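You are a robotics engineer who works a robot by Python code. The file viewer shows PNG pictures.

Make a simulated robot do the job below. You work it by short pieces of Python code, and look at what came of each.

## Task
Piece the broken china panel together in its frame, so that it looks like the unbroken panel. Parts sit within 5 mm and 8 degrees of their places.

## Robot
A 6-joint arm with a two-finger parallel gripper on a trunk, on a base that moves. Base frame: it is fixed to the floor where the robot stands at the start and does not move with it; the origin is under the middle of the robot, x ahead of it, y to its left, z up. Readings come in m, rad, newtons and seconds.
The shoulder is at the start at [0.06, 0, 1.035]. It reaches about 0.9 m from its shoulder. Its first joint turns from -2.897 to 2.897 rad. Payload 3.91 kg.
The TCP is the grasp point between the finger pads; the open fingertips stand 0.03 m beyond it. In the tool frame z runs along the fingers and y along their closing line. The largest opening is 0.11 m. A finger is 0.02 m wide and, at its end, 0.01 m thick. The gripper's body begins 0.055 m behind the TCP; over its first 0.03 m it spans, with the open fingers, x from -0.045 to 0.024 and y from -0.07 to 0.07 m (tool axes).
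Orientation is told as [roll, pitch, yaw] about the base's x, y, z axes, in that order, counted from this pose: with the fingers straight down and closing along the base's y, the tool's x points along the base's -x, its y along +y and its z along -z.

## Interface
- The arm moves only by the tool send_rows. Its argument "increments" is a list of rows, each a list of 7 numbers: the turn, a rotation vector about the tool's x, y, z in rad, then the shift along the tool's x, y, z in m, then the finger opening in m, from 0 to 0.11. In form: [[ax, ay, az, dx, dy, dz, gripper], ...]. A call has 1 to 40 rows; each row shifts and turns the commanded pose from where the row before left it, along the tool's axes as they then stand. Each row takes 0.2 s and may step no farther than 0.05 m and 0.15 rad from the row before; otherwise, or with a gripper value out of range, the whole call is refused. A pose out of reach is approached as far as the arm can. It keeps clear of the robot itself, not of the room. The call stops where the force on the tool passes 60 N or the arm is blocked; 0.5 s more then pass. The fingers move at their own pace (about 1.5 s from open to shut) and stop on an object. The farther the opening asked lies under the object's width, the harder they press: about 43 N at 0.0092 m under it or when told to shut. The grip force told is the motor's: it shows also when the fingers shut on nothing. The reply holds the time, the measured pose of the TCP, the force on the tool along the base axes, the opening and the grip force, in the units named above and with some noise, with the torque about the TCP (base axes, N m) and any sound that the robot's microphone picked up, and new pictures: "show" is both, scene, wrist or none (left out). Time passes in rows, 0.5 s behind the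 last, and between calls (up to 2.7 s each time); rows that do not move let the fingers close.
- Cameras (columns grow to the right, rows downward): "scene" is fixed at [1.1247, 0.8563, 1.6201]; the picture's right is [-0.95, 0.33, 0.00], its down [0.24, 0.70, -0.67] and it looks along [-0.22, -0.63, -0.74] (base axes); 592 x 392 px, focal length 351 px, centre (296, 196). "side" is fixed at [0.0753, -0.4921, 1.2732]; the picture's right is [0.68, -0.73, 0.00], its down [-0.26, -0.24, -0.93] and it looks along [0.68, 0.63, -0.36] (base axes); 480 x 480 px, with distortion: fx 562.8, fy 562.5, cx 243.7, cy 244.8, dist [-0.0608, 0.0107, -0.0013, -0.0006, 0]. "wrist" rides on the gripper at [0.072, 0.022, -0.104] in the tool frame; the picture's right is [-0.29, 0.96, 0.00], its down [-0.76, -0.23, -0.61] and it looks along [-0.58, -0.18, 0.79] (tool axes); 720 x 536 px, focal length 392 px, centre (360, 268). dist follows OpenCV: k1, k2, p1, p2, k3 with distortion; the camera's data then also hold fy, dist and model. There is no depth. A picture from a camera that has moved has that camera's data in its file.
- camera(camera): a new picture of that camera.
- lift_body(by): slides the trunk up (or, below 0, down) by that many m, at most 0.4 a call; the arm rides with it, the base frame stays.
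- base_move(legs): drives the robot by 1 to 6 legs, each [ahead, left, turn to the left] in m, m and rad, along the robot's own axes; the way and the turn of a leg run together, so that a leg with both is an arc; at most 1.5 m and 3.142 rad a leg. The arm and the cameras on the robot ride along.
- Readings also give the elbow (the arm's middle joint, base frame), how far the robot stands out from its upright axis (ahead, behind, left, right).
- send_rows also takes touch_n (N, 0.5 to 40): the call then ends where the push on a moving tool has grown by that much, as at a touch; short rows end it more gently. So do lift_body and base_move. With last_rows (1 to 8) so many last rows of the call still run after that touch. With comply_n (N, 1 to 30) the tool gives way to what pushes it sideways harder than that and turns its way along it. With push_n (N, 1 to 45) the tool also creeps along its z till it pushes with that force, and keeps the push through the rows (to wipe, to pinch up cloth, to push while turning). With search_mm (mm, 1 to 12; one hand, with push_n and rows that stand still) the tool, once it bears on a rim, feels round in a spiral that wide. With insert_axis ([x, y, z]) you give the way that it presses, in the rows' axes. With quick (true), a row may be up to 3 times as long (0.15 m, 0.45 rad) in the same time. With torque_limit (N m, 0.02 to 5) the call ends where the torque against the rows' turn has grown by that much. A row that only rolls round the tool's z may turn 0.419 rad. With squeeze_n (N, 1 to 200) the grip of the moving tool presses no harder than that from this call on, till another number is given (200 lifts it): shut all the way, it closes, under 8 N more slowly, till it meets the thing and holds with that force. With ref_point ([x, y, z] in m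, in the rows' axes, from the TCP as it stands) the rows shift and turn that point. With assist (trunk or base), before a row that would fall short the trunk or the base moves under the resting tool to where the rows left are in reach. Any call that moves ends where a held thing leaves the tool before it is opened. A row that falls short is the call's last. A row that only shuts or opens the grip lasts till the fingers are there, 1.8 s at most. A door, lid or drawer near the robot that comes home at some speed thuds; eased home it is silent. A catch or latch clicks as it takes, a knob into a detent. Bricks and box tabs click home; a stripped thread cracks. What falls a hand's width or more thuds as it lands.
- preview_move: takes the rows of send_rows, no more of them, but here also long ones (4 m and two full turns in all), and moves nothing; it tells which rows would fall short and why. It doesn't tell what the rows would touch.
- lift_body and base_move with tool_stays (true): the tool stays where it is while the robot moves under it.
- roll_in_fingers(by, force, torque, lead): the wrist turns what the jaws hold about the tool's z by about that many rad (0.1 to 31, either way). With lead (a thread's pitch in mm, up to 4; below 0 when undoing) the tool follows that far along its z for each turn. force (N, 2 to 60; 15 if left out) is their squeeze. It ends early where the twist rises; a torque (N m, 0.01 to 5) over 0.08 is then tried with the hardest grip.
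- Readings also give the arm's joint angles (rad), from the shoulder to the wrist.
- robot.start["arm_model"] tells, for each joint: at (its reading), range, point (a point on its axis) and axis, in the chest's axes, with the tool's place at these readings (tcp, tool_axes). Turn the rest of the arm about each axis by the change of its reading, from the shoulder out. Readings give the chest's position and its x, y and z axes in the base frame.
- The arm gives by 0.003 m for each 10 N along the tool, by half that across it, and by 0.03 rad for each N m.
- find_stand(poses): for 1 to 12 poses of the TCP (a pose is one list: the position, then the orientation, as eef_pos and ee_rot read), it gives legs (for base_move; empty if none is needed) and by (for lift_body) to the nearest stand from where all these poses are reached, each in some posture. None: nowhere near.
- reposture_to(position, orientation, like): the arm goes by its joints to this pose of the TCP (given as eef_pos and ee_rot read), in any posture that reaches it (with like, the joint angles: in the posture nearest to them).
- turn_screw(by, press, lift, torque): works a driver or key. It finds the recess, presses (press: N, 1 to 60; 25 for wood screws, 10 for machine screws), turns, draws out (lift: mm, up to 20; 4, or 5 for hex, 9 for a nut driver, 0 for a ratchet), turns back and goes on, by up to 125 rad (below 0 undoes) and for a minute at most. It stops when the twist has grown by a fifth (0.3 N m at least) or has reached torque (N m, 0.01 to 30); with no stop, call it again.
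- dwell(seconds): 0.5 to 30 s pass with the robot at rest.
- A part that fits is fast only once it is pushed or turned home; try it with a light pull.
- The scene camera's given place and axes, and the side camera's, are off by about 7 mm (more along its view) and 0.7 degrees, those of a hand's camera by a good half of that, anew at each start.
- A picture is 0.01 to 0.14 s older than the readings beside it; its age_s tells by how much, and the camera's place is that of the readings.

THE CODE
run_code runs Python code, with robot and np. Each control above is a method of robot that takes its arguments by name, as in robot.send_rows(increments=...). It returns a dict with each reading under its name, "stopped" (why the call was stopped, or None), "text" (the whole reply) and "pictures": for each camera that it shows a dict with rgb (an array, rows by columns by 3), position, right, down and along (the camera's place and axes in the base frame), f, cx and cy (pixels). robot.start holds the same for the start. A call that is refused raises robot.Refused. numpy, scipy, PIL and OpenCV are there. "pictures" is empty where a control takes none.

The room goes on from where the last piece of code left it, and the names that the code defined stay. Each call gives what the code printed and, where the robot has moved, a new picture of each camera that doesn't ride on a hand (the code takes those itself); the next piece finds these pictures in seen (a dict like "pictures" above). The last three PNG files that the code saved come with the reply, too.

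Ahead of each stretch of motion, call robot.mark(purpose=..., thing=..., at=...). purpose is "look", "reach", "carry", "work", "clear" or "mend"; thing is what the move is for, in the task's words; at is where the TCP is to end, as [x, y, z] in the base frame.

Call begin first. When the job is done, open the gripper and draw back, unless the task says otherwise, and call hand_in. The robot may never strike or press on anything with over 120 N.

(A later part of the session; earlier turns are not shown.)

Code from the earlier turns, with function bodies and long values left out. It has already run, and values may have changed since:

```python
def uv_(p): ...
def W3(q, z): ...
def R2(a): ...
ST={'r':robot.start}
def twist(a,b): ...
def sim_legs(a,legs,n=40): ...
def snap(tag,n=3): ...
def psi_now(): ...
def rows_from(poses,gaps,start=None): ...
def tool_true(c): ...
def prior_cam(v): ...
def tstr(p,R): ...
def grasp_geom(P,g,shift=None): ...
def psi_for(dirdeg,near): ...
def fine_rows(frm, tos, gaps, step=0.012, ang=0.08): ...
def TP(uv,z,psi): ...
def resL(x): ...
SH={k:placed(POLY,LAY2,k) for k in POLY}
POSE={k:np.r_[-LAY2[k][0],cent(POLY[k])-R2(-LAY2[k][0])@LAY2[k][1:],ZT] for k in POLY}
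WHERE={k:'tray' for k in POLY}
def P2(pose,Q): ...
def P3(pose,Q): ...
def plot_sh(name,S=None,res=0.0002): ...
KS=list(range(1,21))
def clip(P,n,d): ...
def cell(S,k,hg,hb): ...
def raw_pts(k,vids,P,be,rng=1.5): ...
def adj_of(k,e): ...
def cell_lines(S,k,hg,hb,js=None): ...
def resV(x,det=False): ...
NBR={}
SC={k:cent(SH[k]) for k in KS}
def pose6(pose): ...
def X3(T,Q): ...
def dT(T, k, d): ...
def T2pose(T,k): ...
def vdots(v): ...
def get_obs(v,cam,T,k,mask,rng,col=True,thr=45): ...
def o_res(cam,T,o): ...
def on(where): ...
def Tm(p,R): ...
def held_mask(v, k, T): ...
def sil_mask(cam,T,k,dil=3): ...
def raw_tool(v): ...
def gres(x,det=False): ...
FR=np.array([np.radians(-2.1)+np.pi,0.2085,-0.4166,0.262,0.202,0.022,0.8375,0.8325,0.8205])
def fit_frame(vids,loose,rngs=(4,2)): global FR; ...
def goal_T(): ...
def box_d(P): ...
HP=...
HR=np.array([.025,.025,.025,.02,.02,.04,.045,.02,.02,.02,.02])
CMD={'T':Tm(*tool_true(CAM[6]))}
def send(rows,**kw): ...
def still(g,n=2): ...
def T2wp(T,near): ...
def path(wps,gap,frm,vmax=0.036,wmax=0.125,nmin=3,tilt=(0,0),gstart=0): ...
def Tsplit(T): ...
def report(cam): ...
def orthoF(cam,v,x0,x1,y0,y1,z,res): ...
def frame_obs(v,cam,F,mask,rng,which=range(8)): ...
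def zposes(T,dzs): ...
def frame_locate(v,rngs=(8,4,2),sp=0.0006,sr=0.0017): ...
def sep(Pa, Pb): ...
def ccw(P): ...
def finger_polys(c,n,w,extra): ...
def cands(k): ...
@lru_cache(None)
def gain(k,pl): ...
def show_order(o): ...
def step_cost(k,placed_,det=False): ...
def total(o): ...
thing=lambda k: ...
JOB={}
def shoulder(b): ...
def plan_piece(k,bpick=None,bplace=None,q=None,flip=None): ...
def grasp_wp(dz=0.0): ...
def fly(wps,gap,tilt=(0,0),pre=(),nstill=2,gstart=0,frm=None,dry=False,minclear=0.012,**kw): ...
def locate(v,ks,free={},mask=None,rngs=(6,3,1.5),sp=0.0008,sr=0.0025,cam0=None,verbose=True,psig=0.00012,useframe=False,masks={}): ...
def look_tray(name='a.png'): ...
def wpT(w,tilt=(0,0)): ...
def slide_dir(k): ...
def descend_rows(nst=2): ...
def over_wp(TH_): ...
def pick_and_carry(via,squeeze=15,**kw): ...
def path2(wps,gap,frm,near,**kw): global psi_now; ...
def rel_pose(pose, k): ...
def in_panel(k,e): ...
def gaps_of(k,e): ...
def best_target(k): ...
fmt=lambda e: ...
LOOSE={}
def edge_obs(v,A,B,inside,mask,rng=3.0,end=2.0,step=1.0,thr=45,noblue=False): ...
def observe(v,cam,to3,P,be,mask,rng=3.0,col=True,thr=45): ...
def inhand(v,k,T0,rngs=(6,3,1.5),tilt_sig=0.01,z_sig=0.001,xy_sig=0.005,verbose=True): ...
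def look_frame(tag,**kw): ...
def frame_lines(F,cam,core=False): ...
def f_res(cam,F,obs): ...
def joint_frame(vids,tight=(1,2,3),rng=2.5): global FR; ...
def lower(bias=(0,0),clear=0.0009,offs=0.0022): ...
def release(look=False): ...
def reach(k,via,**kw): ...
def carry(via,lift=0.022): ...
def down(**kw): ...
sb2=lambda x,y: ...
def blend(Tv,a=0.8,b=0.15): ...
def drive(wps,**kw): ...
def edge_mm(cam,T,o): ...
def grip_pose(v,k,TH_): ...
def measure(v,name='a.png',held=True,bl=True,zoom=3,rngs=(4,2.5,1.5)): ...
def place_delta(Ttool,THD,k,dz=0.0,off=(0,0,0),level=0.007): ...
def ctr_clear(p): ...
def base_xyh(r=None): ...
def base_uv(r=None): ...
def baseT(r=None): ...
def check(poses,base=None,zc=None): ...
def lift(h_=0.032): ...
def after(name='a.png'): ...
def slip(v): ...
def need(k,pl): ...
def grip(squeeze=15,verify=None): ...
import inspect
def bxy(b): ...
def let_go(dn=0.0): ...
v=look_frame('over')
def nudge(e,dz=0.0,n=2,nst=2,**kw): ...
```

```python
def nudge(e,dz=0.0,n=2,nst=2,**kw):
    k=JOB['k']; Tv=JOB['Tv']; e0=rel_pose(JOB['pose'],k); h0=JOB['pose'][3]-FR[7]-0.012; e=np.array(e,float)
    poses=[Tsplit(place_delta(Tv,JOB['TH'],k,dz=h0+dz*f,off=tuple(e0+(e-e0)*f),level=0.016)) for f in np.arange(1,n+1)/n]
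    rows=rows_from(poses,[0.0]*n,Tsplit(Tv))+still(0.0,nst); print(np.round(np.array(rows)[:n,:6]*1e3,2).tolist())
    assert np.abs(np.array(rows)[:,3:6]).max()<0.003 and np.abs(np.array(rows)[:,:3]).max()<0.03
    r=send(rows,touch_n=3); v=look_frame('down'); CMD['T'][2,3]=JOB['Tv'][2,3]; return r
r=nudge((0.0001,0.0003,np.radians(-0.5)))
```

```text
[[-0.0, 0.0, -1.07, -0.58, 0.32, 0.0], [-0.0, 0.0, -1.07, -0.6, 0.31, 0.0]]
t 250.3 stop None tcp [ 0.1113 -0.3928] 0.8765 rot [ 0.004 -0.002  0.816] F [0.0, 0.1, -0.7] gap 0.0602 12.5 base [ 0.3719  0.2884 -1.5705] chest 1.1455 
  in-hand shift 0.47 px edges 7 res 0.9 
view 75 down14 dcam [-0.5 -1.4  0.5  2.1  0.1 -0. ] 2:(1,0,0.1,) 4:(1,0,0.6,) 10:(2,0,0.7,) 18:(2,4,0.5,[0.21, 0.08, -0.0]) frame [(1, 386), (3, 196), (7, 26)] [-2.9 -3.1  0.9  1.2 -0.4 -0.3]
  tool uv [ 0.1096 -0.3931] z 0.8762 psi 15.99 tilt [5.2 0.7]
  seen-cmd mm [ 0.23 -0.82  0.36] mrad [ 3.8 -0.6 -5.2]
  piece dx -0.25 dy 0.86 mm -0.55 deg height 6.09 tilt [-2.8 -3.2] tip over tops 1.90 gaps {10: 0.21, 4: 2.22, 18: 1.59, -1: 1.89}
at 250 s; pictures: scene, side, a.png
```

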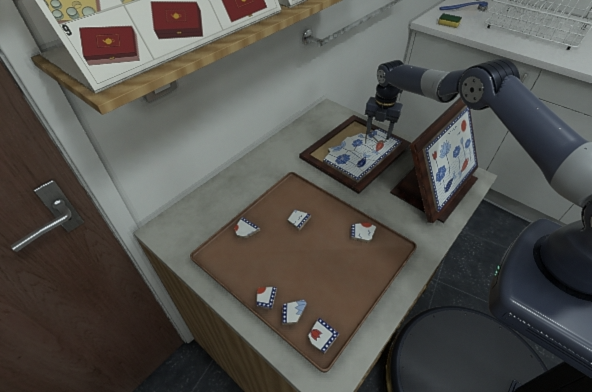

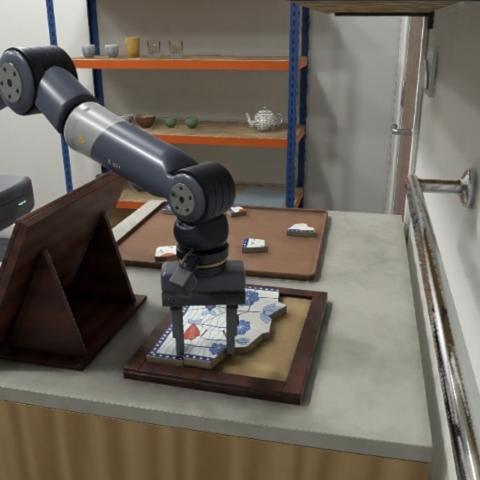

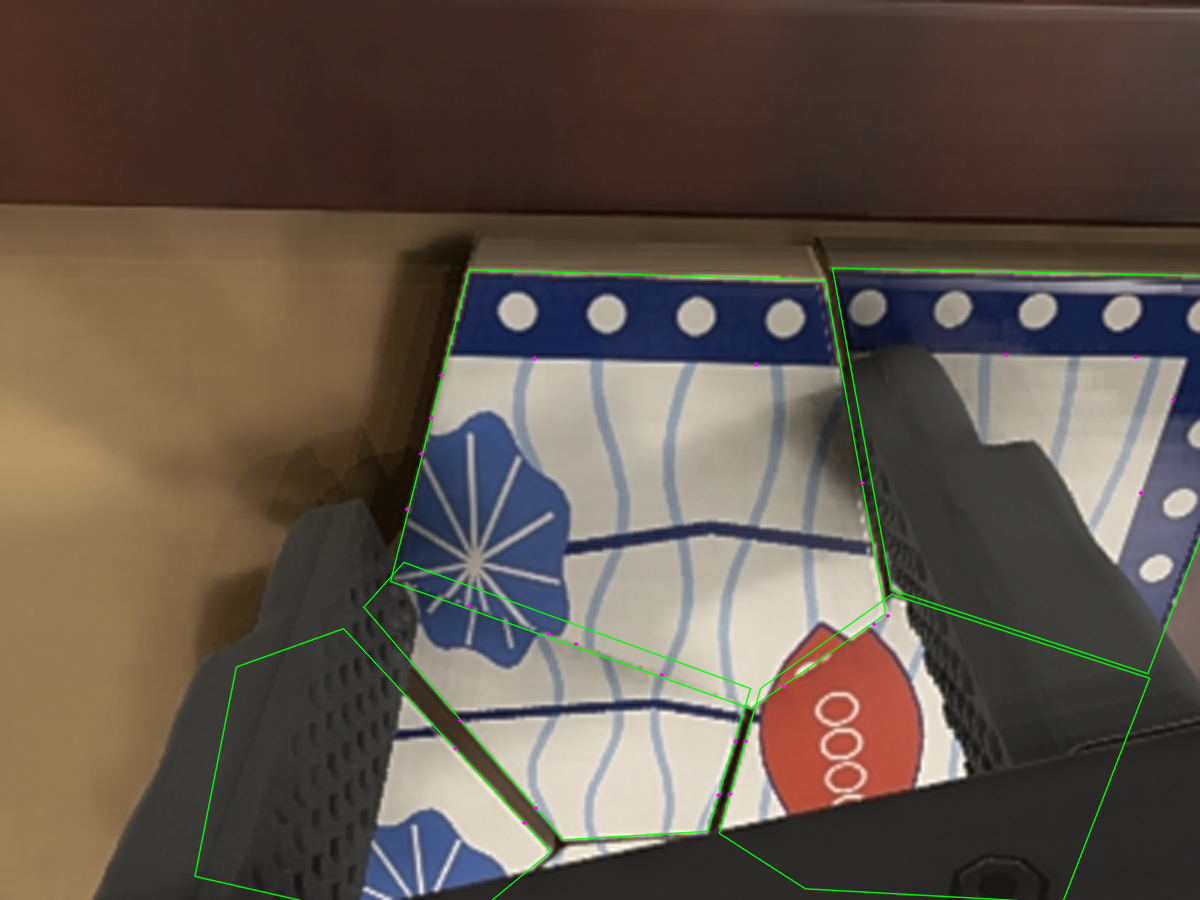

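```python
r=let_go(); v=after()
```

```text
t 251.9 stop None tcp [ 0.1108 -0.3916] 0.896 rot [ 0.003 -0.004  0.823] F [0.4, -0.1, -0.4] gap 0.0665 0.1 base [ 0.3719  0.2884 -1.5705] chest 1.1455 
view 76 after14 dcam [-0.6 -1.8 -1.4  1.9 -1.8 -0.2] 2:(2,0,0.1,) 4:(3,0,0.6,[-0.0, -0.01, -0.26]) 10:(5,0,1.0,[0.15, 0.1, 0.03]) 14:(7,4,1.2,[-0.11, 0.17, 0.02]) 18:(4,4,0.6,) 20:(3,0,0.7,[0.23, 0.17, -0.09]) frame [(1, 448), (3, 265), (7, 24)] [-2.7 -5.1  0.5 -0.8  0.3 -0.1]
  tool uv [ 0.1092 -0.3922] z 0.8945 psi 16.41 tilt [ 6.9 -1.1]
  seen-cmd mm [-0.34  0.69 -0.64] mrad [ 5.  -2.3  3. ]
   {14: 'dx -0.24 dy 0.66 mm -0.51 deg', 10: 'dx -0.06 dy -0.05 mm -1.07 deg', 4: 'dx -0.56 dy -0.33 mm 0.14 deg', 18: 'dx -1.03 dy 0.14 mm -0.18 deg'} gaps {10: 0.48, 4: 2.09, 18: 1.46, -1: 1.89}
at 252 s; pictures: scene, side, a.png
```

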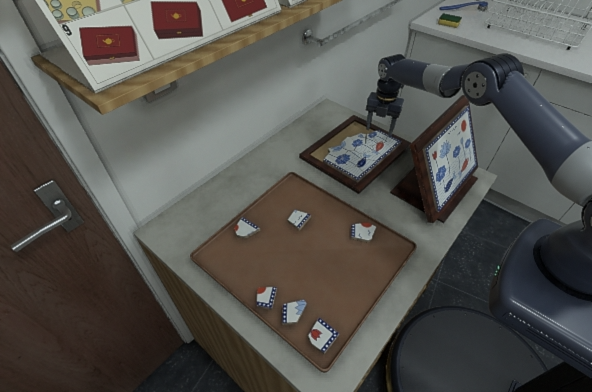

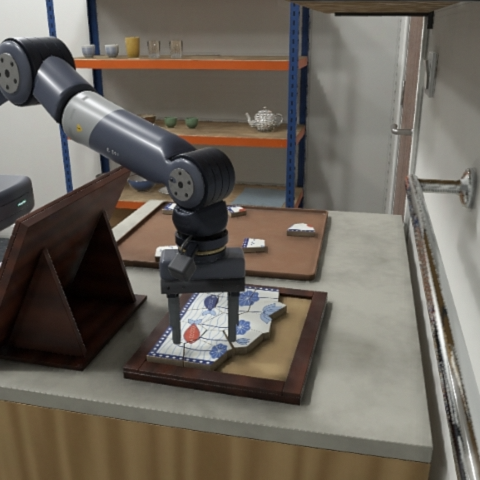

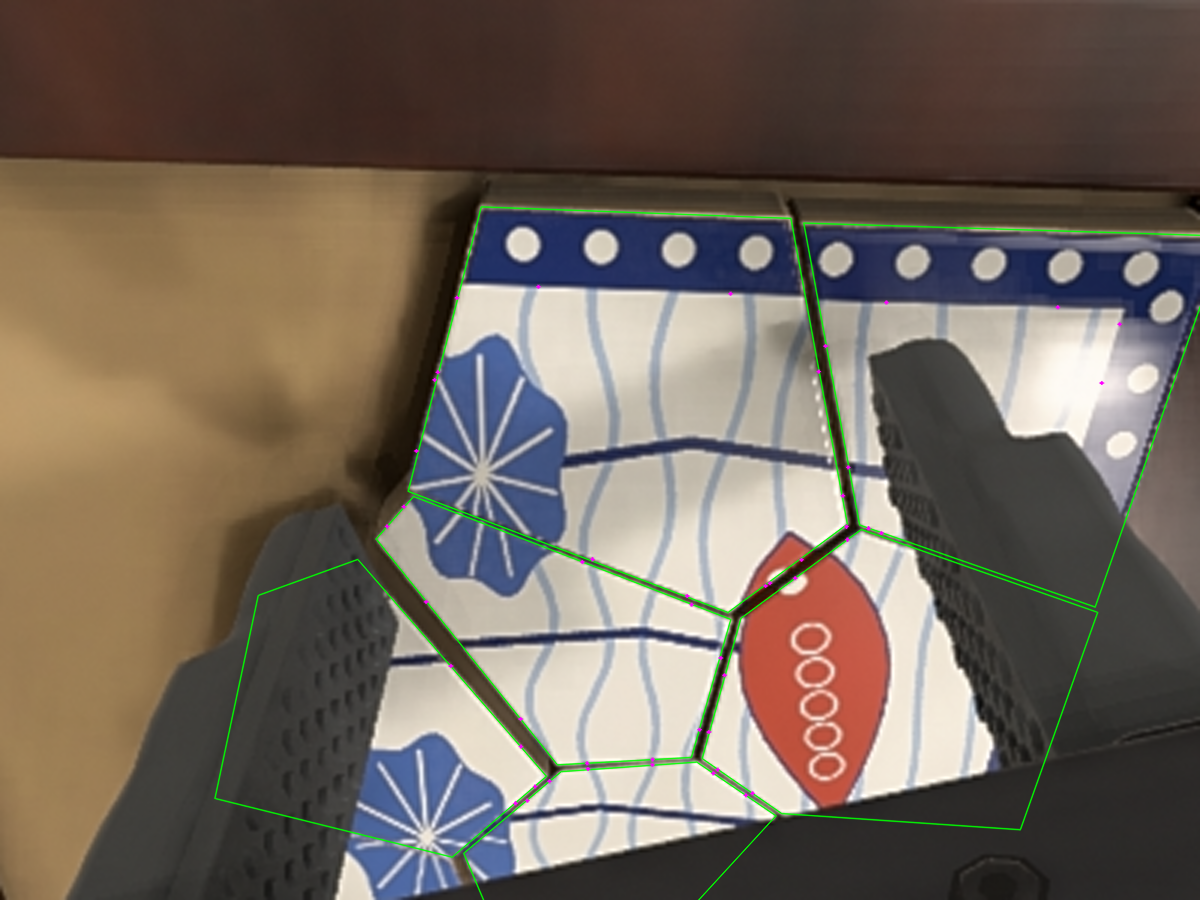

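```python
print(HP,HR)
print({k:v_ for k,v_ in ST['r'].items() if k not in('pictures','text')})
pl=set(on('frame'))
for k in [5,1,16,8,17,9]:
    c,g,q=step_cost(k,pl,True); a=np.degrees(np.arctan2(q['n'][1],q['n'][0]))-90
    print(k,q['kind'],'w %.1f cost %.2f gain %.2f'%(q['w']*1e3,q['cost'],g),'blk',q['blk']&pl,'rim %.3f'%q['rim'],'psi pick %.0f place %.0f'%((a+np.degrees(POSE[k][0])+180)%360-180,(a+np.degrees(FR[0])+180)%360-180),P2(POSE[k],q['c']).round(3),P2(FR,q['c']).round(3),np.round(SH[k]*1e3).tolist(),NBR[k]); pl.add(k)
```

```text
[[ 0.085  0.026 -0.115]
 [ 0.     0.07  -0.07 ]
 [ 0.    -0.07  -0.07 ]
 [-0.03   0.06  -0.09 ]
 [-0.03  -0.06  -0.09 ]
 [ 0.     0.    -0.14 ]
 [ 0.     0.    -0.205]
 [ 0.     0.04   0.02 ]
 [ 0.    -0.04   0.02 ]
 [ 0.03   0.     0.02 ]
 [-0.03   0.     0.02 ]] [0.025 0.025 0.025 0.02  0.02  0.04  0.045 0.02  0.02  0.02  0.02 ]
{'stopped': None, 'time': 251.9, 'eef_pos': [0.5387, 0.0189, 0.896], 'ee_rot': [0.003, -0.004, 0.823], 'ft_force': [0.4, -0.1, -0.4], 'ft_torque': [-0.02, 0.01, 0.02], 'finger_gap': 0.0665, 'grip_force': 0.1, 'joint angles': [0.4, 1.44, 0.0, 0.407, 0.0, 1.299, -2.258], 'elbow': [0.4938, 0.3312, 1.2245], "joints allow a turn about the tool's z of": [5.236, -0.698], 'trunk travel left (down, up)': [-0.585, 0.005], 'robot x, y, heading': [0.4143, 0.7381, -1.036], 'stands out': [0.741, 0.296, 0.296, 0.363], 'chest position': [0.4166, 0.7355, 1.1455], 'chest axes': [[0.5108, -0.8597, -0.0013], [0.8597, 0.5108, 0.0002], [0.0005, -0.0012, 1.0]]}
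5 w0-3(9) w 47.5 cost 0.33 gain 0.81 blk set() rim 0.006 psi pick -41 place -83 [ 0.798 -0.206] [ 0.255 -0.504] [[-74.0, 99.0], [-72.0, 67.0], [-27.0, 44.0], [-19.0, 51.0], [-30.0, 99.0]] [1, 11, 15, 16, -2]
1 w2-4(4) w 55.9 cost 0.10 gain 0.72 blk {5} rim 0.005 psi pick -88 place 90 [ 0.789 -0.107] [ 0.307 -0.502] [[-129.0, 43.0], [-82.0, 50.0], [-73.0, 67.0], [-76.0, 99.0], [-129.0, 99.0]] [6, 11, 5, -2, -3]
16 w1-3(5) w 46.4 cost 0.13 gain 0.75 blk {15} rim 0.098 psi pick -171 place 1 [ 0.579 -0.369] [ 0.196 -0.494] [[-29.0, 99.0], [-17.0, 51.0], [23.0, 55.0], [30.0, 99.0]] [5, 15, 8, -2]
8 e3-v0 w 58.0 cost 0.31 gain 0.75 blk {16, 15} rim 0.014 psi pick 138 place 102 [ 0.488 -0.2  ] [ 0.154 -0.479] [[24.0, 55.0], [29.0, 47.0], [73.0, 32.0], [85.0, 54.0], [73.0, 99.0], [32.0, 99.0]] [15, 2, 17, 9, -2, 16]
17 e5-v2 w 55.4 cost 0.04 gain 0.60 blk {8, 2} rim 0.035 psi pick 94 place 88 [ 0.698 -0.461] [ 0.105 -0.444] [[129.0, 62.0], [86.0, 53.0], [74.0, 31.0], [81.0, 15.0], [89.0, 8.0], [129.0, -3.0]] [9, 8, 2, 10, 14, -1]
9 w1-3(12) w 41.9 cost 0.39 gain 0.70 blk {17} rim 0.001 psi pick -144 place 4 [ 0.81  -0.271] [ 0.096 -0.493] [[74.0, 99.0], [86.0, 54.0], [129.0, 63.0], [129.0, 99.0]] [8, 17, -1, -2]
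at 252 s; pictures: none, as the robot has not moved
```

```python
from scipy.optimize import minimize
def cab_clear(P):  # base disc to the cabinet body
    du=np.maximum(0,-P[:,0]); dv=np.maximum(0,P[:,1]+0.019); return np.hypot(du,dv)-0.296
def hand_along(P,off): return P[:,:2]+np.c_[np.cos(P[:,2])*off[0]-np.sin(P[:,2])*off[1],np.sin(P[:,2])*off[0]+np.cos(P[:,2])*off[1]]
def legs_of(a,W):
    a=np.array(a,float); L=[]
    for w in W: w=np.array([w[0],w[1],np.radians(w[2])]); L.append([float(x) for x in twist(a,w)]); a=w
    return L
def route(a,b,off,n=2,x0=None):
    a=np.array(a,float); b=np.array(b,float); a3=np.array([a[0],a[1],np.radians(a[2])])
    def f(x,det=False):
        W=[(x[3*i],x[3*i+1],x[3*i+2]*100) for i in range(n)]+[tuple(b)]; P=sim_legs(a3,legs_of(a3,W),12); H=hand_along(P,off); c=cab_clear(P)
        need=np.where(P[:,0]>0.12,np.interp(P[:,0],[0.12,0.25],[0.022,0.010]),0.022); ends=np.minimum(np.linalg.norm(P[:,:2]-a[:2],axis=1),np.linalg.norm(P[:,:2]-b[:2],axis=1)); need=np.minimum(need,0.010+ends*0.15)
        pen=(np.maximum(0,need-c)**2).sum()+(np.maximum(0,-0.352-P[:,0])**2).sum()+(np.maximum(0,H[:,1]+0.345)**2*(H[:,0]<0.42)).sum()+(np.maximum(0,-0.52-H[:,1])**2).sum()
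        lb=np.linalg.norm(np.diff(P[:,:2],axis=0),axis=1).sum(); lh=np.linalg.norm(np.diff(H,axis=0),axis=1).sum(); tr=np.abs(np.diff(P[:,2])).sum()
        if det: print('base %.3f hand %.3f turn %.0f cab %.3f umin %.3f hand v %.3f..%.3f u min %.3f'%(lb,lh,np.degrees(tr),c.min(),P[:,0].min(),H[:,1].min(),H[H[:,0]<0.42,1].max(),H[:,0].min())); return [tuple(np.round(w,3)) for w in W]
        return lb+0.3*lh+0.2*tr+3000*pen
    fw=a[0]>b[0]; A,B=(a,b) if fw else (b,a)
    if x0 is None:
        G=[(-0.1,0.305,A[2]+3),(-0.29,0.15,A[2]+0.5*(B[2]-A[2]))] if n==2 else [(-0.27,0.24,A[2]+0.4*(B[2]-A[2]))]
        G=G if fw else G[::-1]; x0=np.array([[g[0],g[1],g[2]/100] for g in G]).ravel()
    x=minimize(f,x0,method='Nelder-Mead',options=dict(maxfev=1500,xatol=1e-3,fatol=1e-4)).x
    return f(x,True)
pq=P2(FR,step_cost(5,set(on('frame')),True)[2]['c'])
for azd in (0,10,18):
    L=0.685; off=L*np.array([np.cos(np.radians(azd)),np.sin(np.radians(azd))])
    du=pq[0]+0.322; dv=-np.sqrt(L*L-du*du); b=(-0.322,pq[1]-dv,np.degrees(np.arctan2(dv,du))-azd)
    for n in (1,2): print(azd,n,route((0.372,0.288,-90),b,off,n))
```

```text
base 1.021 hand 0.509 turn 57 cab 0.011 umin -0.323 hand v -0.504..-0.345 u min 0.097
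0 1 [(np.float64(-0.252), np.float64(0.243), np.float64(-59.441)), (np.float64(-0.322), np.float64(-0.136), np.float64(-32.573))]
base 1.007 hand 0.411 turn 57 cab 0.011 umin -0.322 hand v -0.504..-0.345 u min 0.157
0 2 [(np.float64(-0.123), np.float64(0.28), np.float64(-65.853)), (np.float64(-0.283), np.float64(0.179), np.float64(-49.996)), (np.float64(-0.322), np.float64(-0.136), np.float64(-32.573))]
base 1.030 hand 0.690 turn 47 cab 0.011 umin -0.323 hand v -0.504..-0.345 u min 0.060
10 1 [(np.float64(-0.228), np.float64(0.276), np.float64(-75.184)), (np.float64(-0.322), np.float64(-0.136), np.float64(-42.573))]
base 0.998 hand 0.554 turn 47 cab 0.011 umin -0.323 hand v -0.504..-0.345 u min 0.139
10 2 [(np.float64(-0.12), np.float64(0.289), np.float64(-77.829)), (np.float64(-0.296), np.float64(0.126), np.float64(-58.167)), (np.float64(-0.322), np.float64(-0.136), np.float64(-42.573))]
base 1.040 hand 0.866 turn 39 cab 0.011 umin -0.324 hand v -0.504..-0.344 u min 0.014
18 1 [(np.float64(-0.198), np.float64(0.308), np.float64(-90.005)), (np.float64(-0.322), np.float64(-0.136), np.float64(-50.573))]
base 1.011 hand 0.625 turn 39 cab 0.011 umin -0.323 hand v -0.504..-0.345 u min 0.151
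18 2 [(np.float64(-0.064), np.float64(0.305), np.float64(-89.728)), (np.float64(-0.281), np.float64(0.187), np.float64(-68.948)), (np.float64(-0.322), np.float64(-0.136), np.float64(-50.573))]
at 252 s; pictures: none, as the robot has not moved
```

```python
BE=np.array([-0.322,-0.136,np.radians(-32.6)])
r=reach(5,via=[(0.42,-0.385,0.905,0.45),(0.68,-0.28,0.90,0.85)],bplace=BE); v=look_tray()
```

```text
5 w0-3(9) w 47.5 free pick [ 0.798 -0.206] reach 0.609 place [ 0.255 -0.504] reach 0.625 
  opts [[205.0, 0.0, -41.0, -83.0, -4.0, 51.0], [1675.0, 180.0, -221.0, 97.0, 176.0, -129.0]]
  check: ik err 0.0000 hand 0.094 arm 0.053 elbow 0.45 q7 2.22
t 257.7 stop None tcp [ 0.7992 -0.2045] 0.8787 rot [ 0.003  0.002 -0.18 ] F [0.6, 0.8, -0.2] gap 0.0609 0.1 base [ 0.371   0.2889 -1.5705] chest 1.1445 
Traceback (most recent call last):
  File "code48", line 40, in <genexpr>
    ob=[o for o in(get_obs(v,cam,T[k],k,mask,rng,col=rng<4,thr=35) for k in ks) if o]; kk=[o['k'] for o in ob]
                   ~~~~~~~^^^^^^^^^^^^^^^^^^^^^^^^^^^^^^^^^^^^^^^^
  File "code31", line 19, in get_obs
    ob=observe(v,cam,lambda Q:X3(T,Q),SH[k],BE[k],mask,rng,col=col,thr=thr); dd=[]
  File "code51", line 21, in observe
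    prep(v); Wp=white_poly(P,be); X=to3(Wp)
                ~~~~~~~~~~^^^^^^
  File "code25", line 17, in white_poly
    A,B_,T,N,L=edges(P); D=(A*N).sum(1); D[be]-=BAND; return lines2poly(N,D)
                                         ~^^^^
IndexError: only integers, slices (`:`), ellipsis (`...`), numpy.newaxis (`None`) and integer or boolean arrays are valid indices
at 258 s; pictures: scene, side
```

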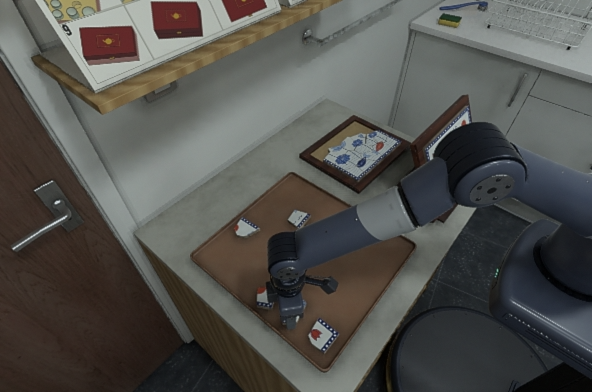

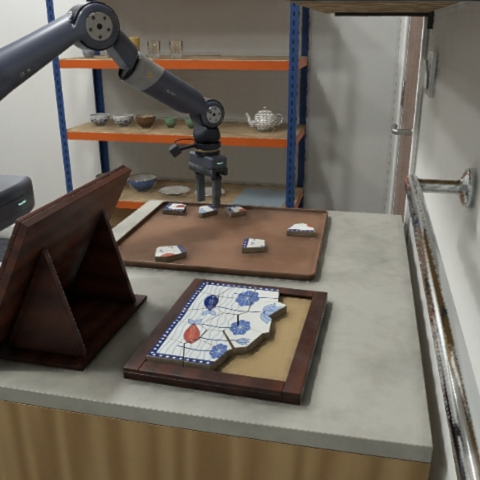

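```python
import dis,types
def gl(code):
    s={i.argval for i in dis.get_instructions(code) if i.opname in('LOAD_GLOBAL','LOAD_NAME')}
    for c_ in code.co_consts:
        if isinstance(c_,types.CodeType): s|=gl(c_)
    return s
G_=dict(globals()); mine={'BE','BP','b','w','q','L','off','du','dv','pq','azd','n','a','c','g','pl','cs','seenk','T','ps','u','e','cam','f','k','j','rows','bxy','route','legs_of','hand_along','cab_clear','nudge','gl','v','r'}
for nm,fn in G_.items():
    fn=getattr(fn,'__wrapped__',fn)
    if isinstance(fn,types.FunctionType) and fn.__code__.co_filename.startswith('code'):
        x_=gl(fn.__code__)&mine
        if x_: print(nm,x_)
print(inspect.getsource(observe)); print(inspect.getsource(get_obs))
```

```text
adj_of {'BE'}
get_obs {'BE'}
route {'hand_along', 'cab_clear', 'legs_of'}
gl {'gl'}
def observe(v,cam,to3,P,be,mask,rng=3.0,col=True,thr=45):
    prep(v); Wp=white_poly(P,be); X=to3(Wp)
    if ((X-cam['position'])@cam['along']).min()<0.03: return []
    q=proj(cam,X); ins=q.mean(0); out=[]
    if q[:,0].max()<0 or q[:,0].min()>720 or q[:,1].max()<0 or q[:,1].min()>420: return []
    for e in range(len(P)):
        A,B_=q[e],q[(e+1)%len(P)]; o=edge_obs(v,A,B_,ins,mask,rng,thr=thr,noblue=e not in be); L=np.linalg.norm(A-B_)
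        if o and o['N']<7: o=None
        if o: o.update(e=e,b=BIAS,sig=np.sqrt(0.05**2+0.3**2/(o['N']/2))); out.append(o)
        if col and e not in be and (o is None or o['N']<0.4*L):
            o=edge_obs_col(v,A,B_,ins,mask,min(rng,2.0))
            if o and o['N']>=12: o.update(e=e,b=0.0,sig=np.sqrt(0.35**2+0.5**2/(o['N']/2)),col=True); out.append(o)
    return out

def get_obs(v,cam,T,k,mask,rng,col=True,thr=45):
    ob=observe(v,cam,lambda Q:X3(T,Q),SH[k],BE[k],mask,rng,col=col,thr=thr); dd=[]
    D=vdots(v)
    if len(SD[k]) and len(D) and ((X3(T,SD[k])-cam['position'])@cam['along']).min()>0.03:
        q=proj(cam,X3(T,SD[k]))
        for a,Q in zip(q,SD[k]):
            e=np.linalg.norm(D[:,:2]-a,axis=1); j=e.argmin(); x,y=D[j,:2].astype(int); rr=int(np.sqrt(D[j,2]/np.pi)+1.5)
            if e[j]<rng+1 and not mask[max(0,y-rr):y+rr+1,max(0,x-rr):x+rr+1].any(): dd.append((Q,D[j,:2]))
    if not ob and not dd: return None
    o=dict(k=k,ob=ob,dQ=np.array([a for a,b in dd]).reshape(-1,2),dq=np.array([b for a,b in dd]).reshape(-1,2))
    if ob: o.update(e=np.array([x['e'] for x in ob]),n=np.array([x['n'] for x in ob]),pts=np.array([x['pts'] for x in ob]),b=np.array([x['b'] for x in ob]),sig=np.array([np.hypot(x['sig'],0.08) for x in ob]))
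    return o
at 258 s; pictures: none, as the robot has not moved
```

```python
BEND=BE.copy()
BE={k:[i for i,j in enumerate(NBR[k]) if j<0] for k in KS}
for k in KS:
    P=SH[k]; assert len(NBR[k])==len(P),k
    geo=[i for i in range(len(P)) if (abs(P[i,0])>0.129 and abs(P[(i+1)%len(P),0])>0.129) or (abs(P[i,1])>0.099 and abs(P[(i+1)%len(P),1])>0.099)]
    assert geo==BE[k],(k,geo,BE[k])
print(BE); v=look_tray()
```

```text
{1: [3, 4], 2: [], 3: [4], 4: [5], 5: [4], 6: [1], 7: [4], 8: [4], 9: [2, 3], 10: [], 11: [], 12: [], 13: [2, 3], 14: [4], 15: [], 16: [3], 17: [5], 18: [0, 3], 19: [2], 20: []}
view 78 pre5 dcam [ 0.3  1.1 -0.6 -1.5  0.6  0.8] 1:(3,0,0.2,) 5:(5,4,1.5,[0.3, 0.17, 0.15]) 9:(2,4,0.3,[-0.24, 0.04, 0.17]) frame [] []
  tool uv [ 0.8    -0.2037] z 0.8778 psi -41.01 tilt [1.1 2.6]
  seen-cmd mm [ 1.58  2.   -0.88] mrad [1.1 2.6 3.2]
at 258 s; pictures: a.png
```

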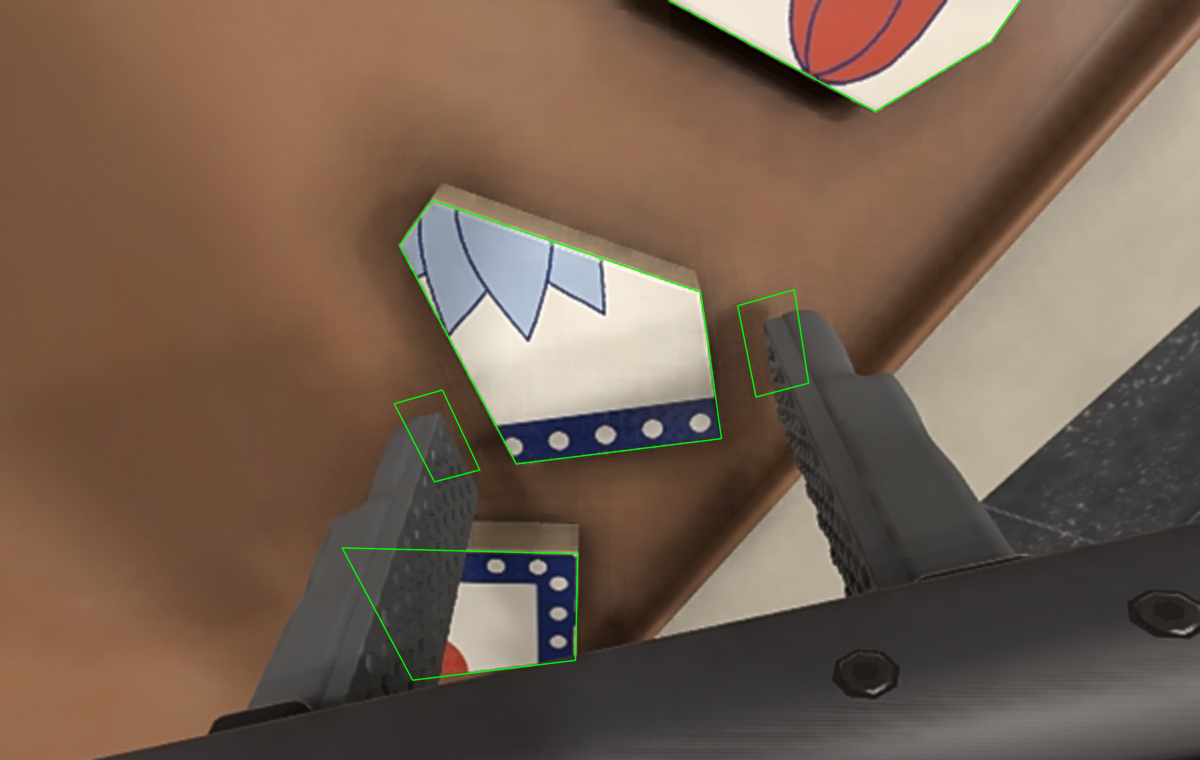

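```python
JOB['depth']=0.0059
try: grip()
except AssertionError as ex: print('assert',ex)
```

```text
t 260.8 stop None tcp [ 0.7986 -0.2062] 0.8623 rot [ 0.003  0.    -0.18 ] F [-0.6, -0.1, 0.3] gap 0.0468 13.0 base [ 0.371   0.2889 -1.5706] chest 1.1445 
view 79 grip5 dcam [ 0.1  1.  -0.5 -1.3  1.5  1.1] 1:(3,0,0.3,[0.19, -0.11, 0.16]) 5:(5,4,1.2,[-0.21, 0.99, 0.02]) 9:(2,2,0.5,[-0.21, 0.07, 0.26]) frame [] []
  tool uv [ 0.7989 -0.2058] z 0.8619 psi -41.04 tilt [1.5 1.3]
  in hand: centre [10.28 -2.57 24.55] normal [1.6 1.2] moved on closing [-0.08  0.07] -0.1 edges [(0, '', [-0.22, -0.15]), (1, '', [-0.05, 0.17]), (2, '', [0.16, 0.07]), (3, '', [-0.03, 0.0]), (4, '', [-0.02, -0.08])]
  seen-cmd mm [ 0.13 -0.19  0.44] mrad [ 1.5  1.3 -2.5]
  depth 5.45
at 261 s; pictures: scene, side, b.png
```

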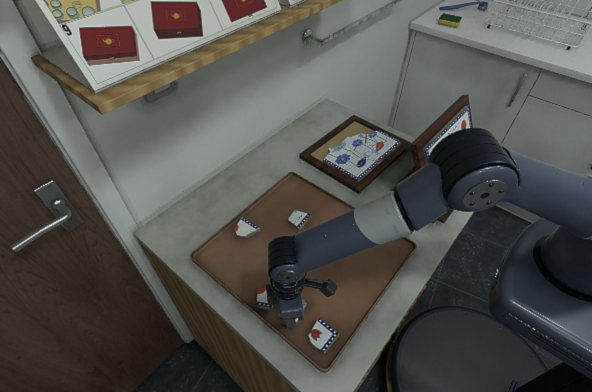

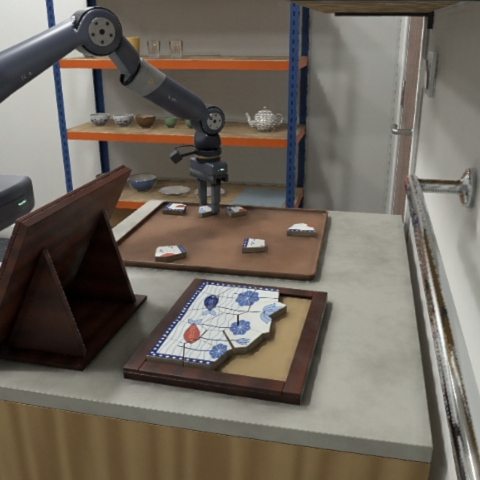

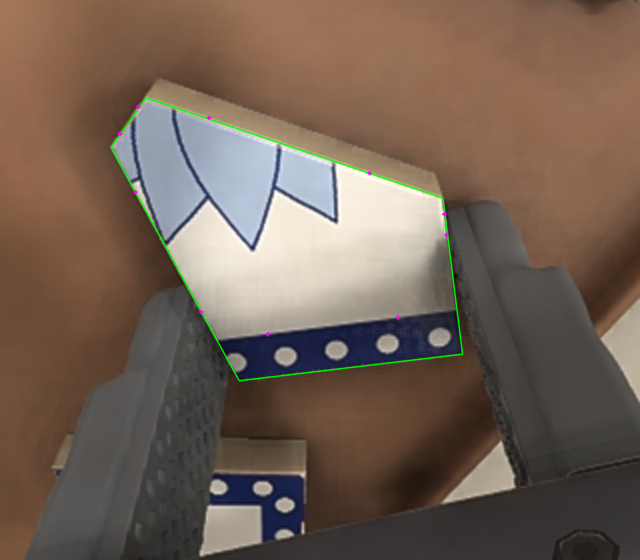

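```python
def rel_off(b,p): return R2(-b[2])@(np.array(p[:2])-b[:2])
def to_carry(bend,via,z=0.925,off=None,lift_=0.022,dry=False):
    k=JOB['k']; w,tl=over_wp(JOB['TH']); b0=base_uv(); off=rel_off(bend,w) if off is None else np.array(off)
    h=b0[:2]+R2(b0[2])@off; ps1=w[3]-np.degrees(bend[2]-b0[2]); p=CMD['T'][:3,3]; ps=np.degrees(psi_now()); ps+=360*np.round((JOB['psi_pick']-ps)/360)
    d0=np.degrees(psi_now())-ps; ps+=d0; ps1+=d0
    JOB['off']=off; print('off',off.round(3),'carry at',h.round(3),'psi %.0f -> %.0f'%(ps,ps1))
    robot.mark(purpose='carry',thing=thing(k),at=list(W3(w[:2],w[2]-0.0165)))
    return fly([(*uv_(p),p[2]+lift_,ps)]+[(a,b,c,ps+(ps1-ps)*f) for a,b,c,f in via]+[(*h,z,ps1)],0.0,nstill=0,dry=dry)
r=to_carry(BEND,[(0.72,-0.27,0.912,0.2)])
b0=base_uv(); WP=route((b0[0],b0[1],np.degrees(b0[2])),(BEND[0],BEND[1],np.degrees(BEND[2])),JOB['off'],1); print(WP)
v=snap('carry5'); slip(v)
```

```text
off [ 0.686 -0.002] carry at [ 0.369 -0.398] psi -41 -> -141
  check: ik err 0.0000 hand 0.118 arm 0.101 elbow 0.77 q7 0.88
t 265.0 stop None tcp [ 0.3696 -0.3994] 0.9275 rot [-0.003 -0.005 -1.916] F [-0.4, 0.0, -0.7] gap 0.0468 12.5 base [ 0.3725  0.2888 -1.5705] chest 1.1456 
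base 1.022 hand 0.502 turn 57 cab 0.012 umin -0.323 hand v -0.507..-0.345 u min 0.101
[(np.float64(-0.254), np.float64(0.241), np.float64(-58.705)), (np.float64(-0.322), np.float64(-0.136), np.float64(-32.6))]
  slip px 0.08 (match 0.98)
at 265 s; pictures: scene, side
```

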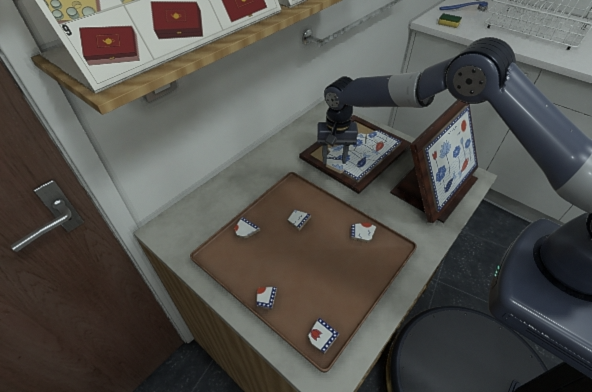

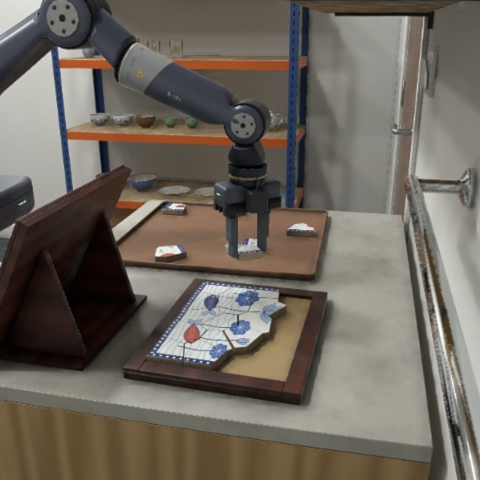

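```python
r=drive(WP); print(r['text'][:600]); v=look_frame('high'); slip(v)
```

```text
legs [[-0.125, -0.624, 0.546], [0.224, -0.315, 0.456]] clear to top edge 0.008 umin -0.323
  easel clearance hand 0.051 arm 0.083
t 270.6 stop None tcp [ 0.2471 -0.5139] 0.9277 rot [-0.002 -0.003 -0.922] F [0.5, 0.4, -0.6] gap 0.0468 12.5 base [-0.3277 -0.1367 -0.5773] chest 1.1452 
  read-cmd [1.2 0.8 2.7]
time: 270.6
eef_pos: [0.7183, -0.0167, 0.9277]
ee_rot: [-0.002, -0.003, -0.922]
ft_force: [0.5, 0.4, -0.6]
ft_torque: [-0.01, 0.01, -0.01]
finger_gap: 0.0468
grip_force: 12.5
joint angles: [0.003, 1.218, 0.0, 0.775, -0.005, 1.147, 0.878]
elbow: [0.4236, -0.0035, 1.2996]
trunk travel left (down, up): [-0.585, 0.005]
robot x, y, heading: [0.0341, 0.0152, -0.041]
stands out: [0.745, 0.296, 0.296, 0.296]
chest position: [0.0329, 0.015, 1.1452]
chest axes: [[0.9991, -0.0415, -0.0011], [0.0415, 0.9991, -0.0008], [0.0012, 0.0007, 1.0]]
  in-hand shift 0.44 px edges 5 res 0.7 
view 81 high5 dcam [ 0.2 -0.2  1.3  1.5 -0.4  0.9] 2:(3,0,0.2,[-0.23, 0.1, -0.11]) 6:(2,0,0.1,[0.24, 0.33, 0.28]) 11:(4,0,0.7,[0.59, 0.2, -0.28]) 15:(5,0,1.3,) frame [(1, 50), (3, 214), (5, 158)] [-1.2 -1.2 -1.  -0.9 -2.2 -3. ]
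  tool uv [ 0.2469 -0.5142] z 0.9281 psi -83.52 tilt [-3.3 -0.1]
  seen-cmd mm [ 0.22 -0.29  1.2 ] mrad [-3.3 -0.1  4.4]
  piece dx 8.07 dy 9.80 mm -0.23 deg height 59.24 tilt [-0.1  5.3] tip over tops 53.82 gaps {11: 14.51, 15: 3.03, -2: -8.39}
  slip px 0.11 (match 0.99)
at 271 s; pictures: scene, side, a.png
```

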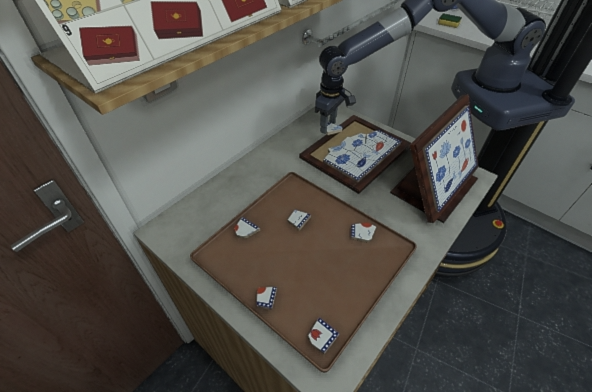

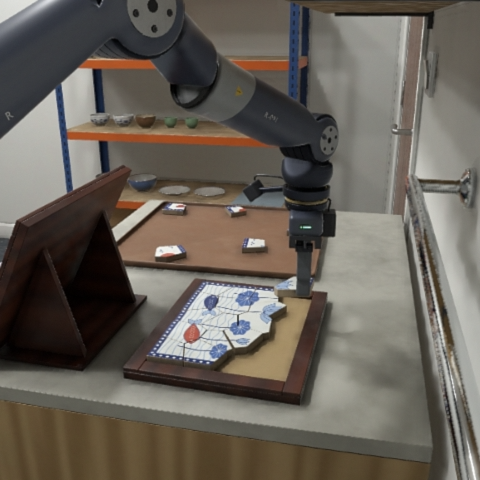

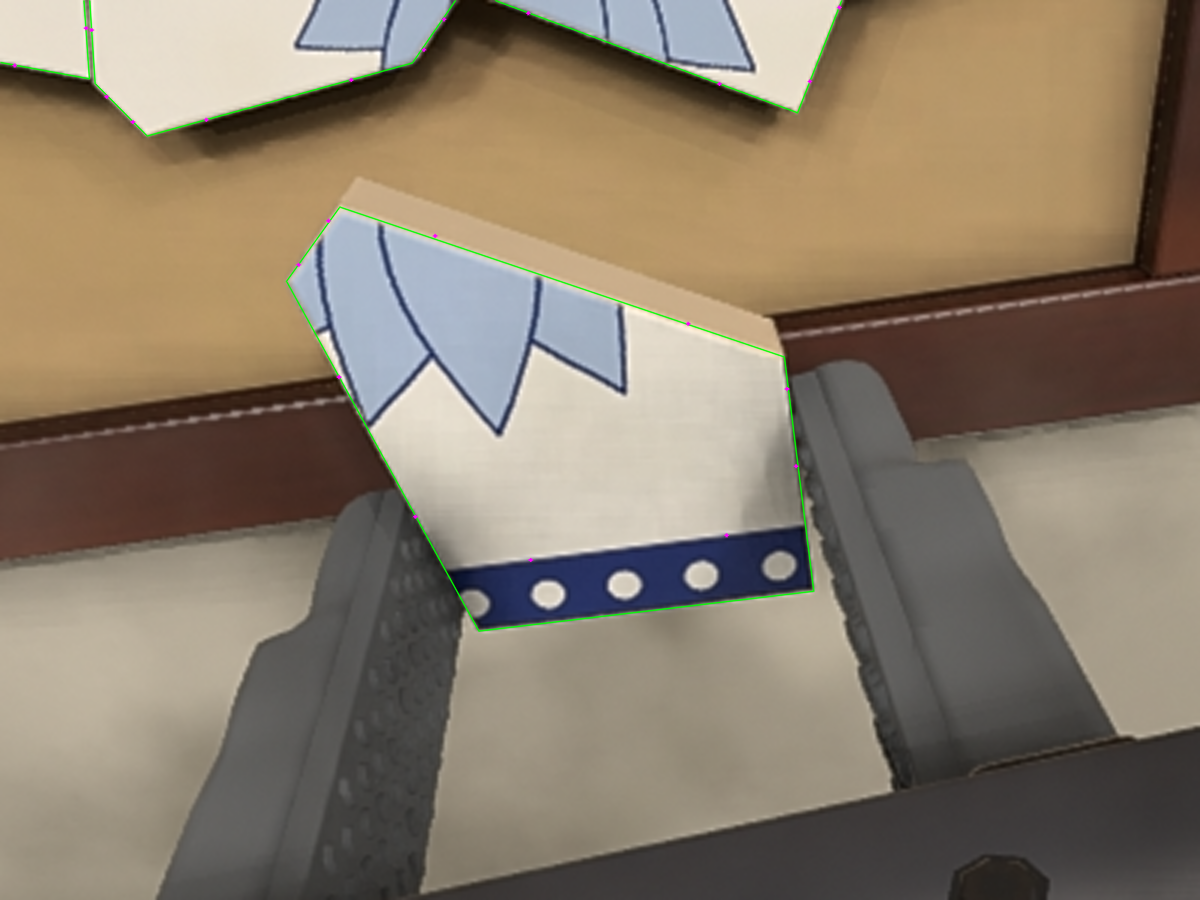

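```python
def approach(off,dz=0.0165):
    k=JOB['k']; T=place_delta(goal_T()@np.linalg.inv(JOB['TH']),JOB['TH'],k,dz=dz,off=off); w,tl=T2wp(T,np.degrees(psi_now()))
    robot.mark(purpose='carry',thing=thing(k),at=list(W3(w[:2],w[2]-dz)))
    return fly([w],0.0,tilt=tl*0.5)
print(SC[15],SC[2],np.round(SH[15]*1e3).tolist(),NBR[15])
r=approach((-0.0015,0.0023,0)); v=look_frame('over'); slip(v)
for j in (6,11,15,2): print(j,fmt(rel_pose(POSE[j],j)))
```

```text
[-0.00365105  0.02635109] [0.04440278 0.01638827] [[14.0, 4.0], [28.0, 46.0], [23.0, 54.0], [-18.0, 50.0], [-26.0, 43.0], [-33.0, 9.0], [-20.0, -4.0]] [2, 8, 16, 5, 11, 12, 20]
  check: ik err 0.0000 hand 0.195 arm 0.154 elbow 0.73 q7 0.89
t 271.9 stop None tcp [ 0.2573 -0.5066] 0.8854 rot [-0.004 -0.002 -0.913] F [1.3, 0.4, -1.4] gap 0.0468 12.7 base [-0.3276 -0.1365 -0.5776] chest 1.1452 
  in-hand shift 0.57 px edges 5 res 1.2 
view 82 over5 dcam [ 0.3  0.5  0.6  0.5  0.1 -0.1] 2:(2,0,0.3,[-0.18, 0.05, -0.09]) 6:(3,0,0.2,[0.2, 0.18, 0.3]) 11:(5,0,0.3,) 15:(6,0,0.7,) frame [(3, 356), (5, 222)] [-1.1 -0.8 -0.5 -1.7]
  tool uv [ 0.2575 -0.5065] z 0.8857 psi -83.08 tilt [-4.5  1.9]
  seen-cmd mm [0.83 0.56 0.36] mrad [-5.5  2.   3.7]
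  piece dx -2.16 dy 1.85 mm 0.21 deg height 16.84 tilt [2.  6.5] tip over tops 11.40 gaps {11: 2.98, 15: 2.32, -2: -0.38}
  slip px 0.08 (match 0.99)
6 dx -0.37 dy -0.44 mm -0.20 deg
11 dx -1.34 dy -0.45 mm 0.34 deg
15 dx -1.73 dy 0.85 mm 0.22 deg
2 dx -2.36 dy 1.30 mm 0.62 deg
at 272 s; pictures: scene, side, a.png
```

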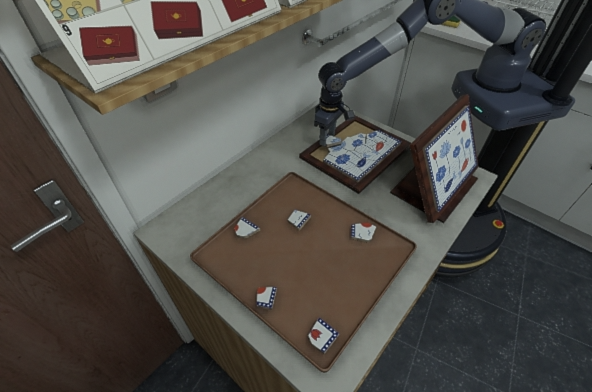

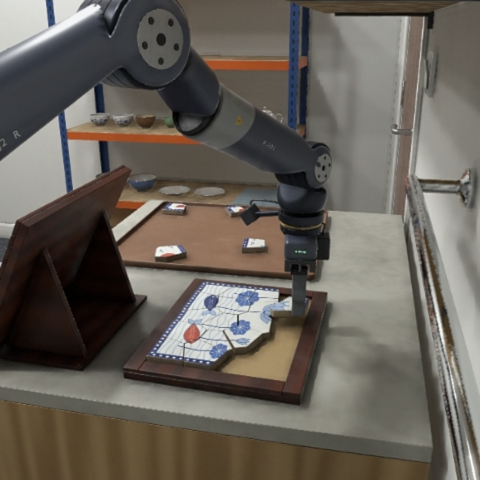

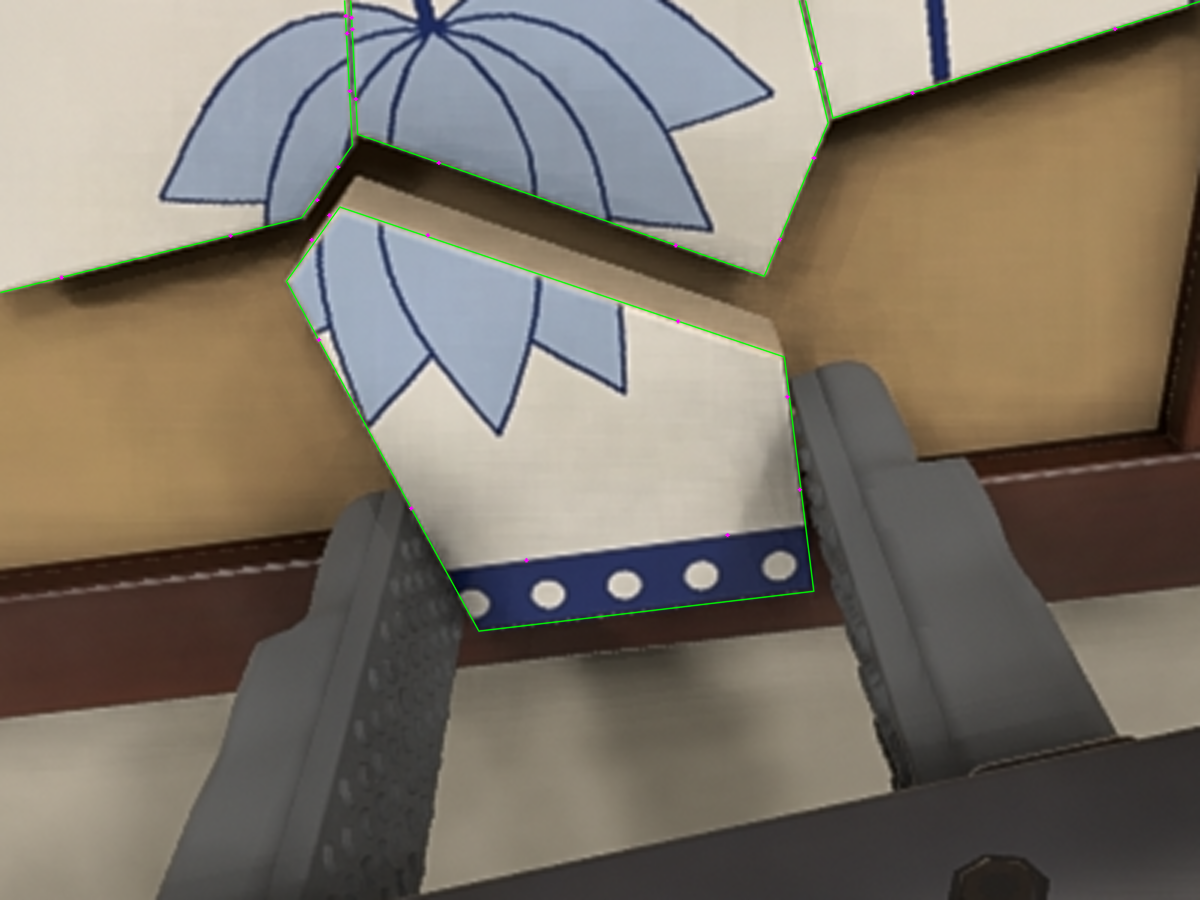

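```python
def down2(prof,rot=0.0,nst=0,touch=3):
    k=JOB['k']; Tv=JOB['Tv']
    poses=[Tsplit(place_delta(Tv,JOB['TH'],k,dz=h_*1e-3,off=(x_*1e-3,y_*1e-3,np.radians(rot)),level=0.016)) for h_,x_,y_ in prof]
    rows=rows_from(poses,[0.0]*len(poses),Tsplit(Tv))+still(0.0,nst)
    assert np.abs(np.array(rows)[:,3:6]).max()<0.008 and np.abs(np.array(rows)[:,:3]).max()<0.12
    r=send(rows,touch_n=touch)
    for j in NBR[k]:
        if j>0 and WHERE[j]=='frame': LOOSE[j]=0.002
    v=look_frame('down'); slip(v); CMD['T'][2,3]=JOB['Tv'][2,3]-(0 if r['stopped'] else max(0,r['ft_force'][2]+0.6)/2.2*1e-3)
    print({j:fmt(rel_pose(POSE[j],j)) for j in NBR[k] if j>0 and WHERE[j]=='frame'}); return r
r=down2([(13.5,-1.9,1.9),(10.5,-1.7,1.7),(8.5,-0.8,0.6),(8,0.3,-0.4),(7.5,0.8,-0.8),(6.5,0.8,-0.8),(4,0.3,-0.3),(2,0.2,-0.2)]+[(h_,0.2,-0.2) for h_ in(1.2,0.5,-0.1,-0.7,-1.3,-1.9)])
```

```text
t 274.8 stop stopped in row 12: the force on the tool changed by as much as was asked; the commanded pose now lies on the row's line, as far along as the tool got tcp [ 0.2545 -0.5043] 0.8695 rot [-0.004 -0.002 -0.913] F [-0.3, 0.2, 0.4] gap 0.0468 12.4 base [-0.3276 -0.1365 -0.5776] chest 1.1452 
  in-hand shift 0.33 px edges 5 res 0.8 
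view 83 down5 dcam [ 0.6 -0.5  0.2  1.  -2.2  0.1] 2:(2,0,0.5,[-1.16, 0.03, 0.02]) 6:(3,0,0.5,[0.15, 0.08, 0.29]) 11:(3,0,0.4,) 15:(4,0,0.7,[-1.3, 1.16, 0.2]) frame [(3, 308), (5, 246)] [-0.6 -0.6 -0.4 -0.4]
  tool uv [ 0.2543 -0.5052] z 0.8695 psi -83.02 tilt [-3.3 -1. ]
  seen-cmd mm [-0.81 -0.72  2.66] mrad [-3.4 -1.3  7.8]
  piece dx 1.01 dy 0.60 mm 0.27 deg height 0.67 tilt [-1.   5.3] tip over tops -4.75 gaps {11: 3.31, 15: 0.9, -2: 0.85}
  slip px 0.10 (match 0.99)
{11: 'dx -1.34 dy -0.45 mm 0.34 deg', 15: 'dx -1.15 dy -0.80 mm 0.61 deg'}
at 275 s; pictures: scene, side, a.png
```

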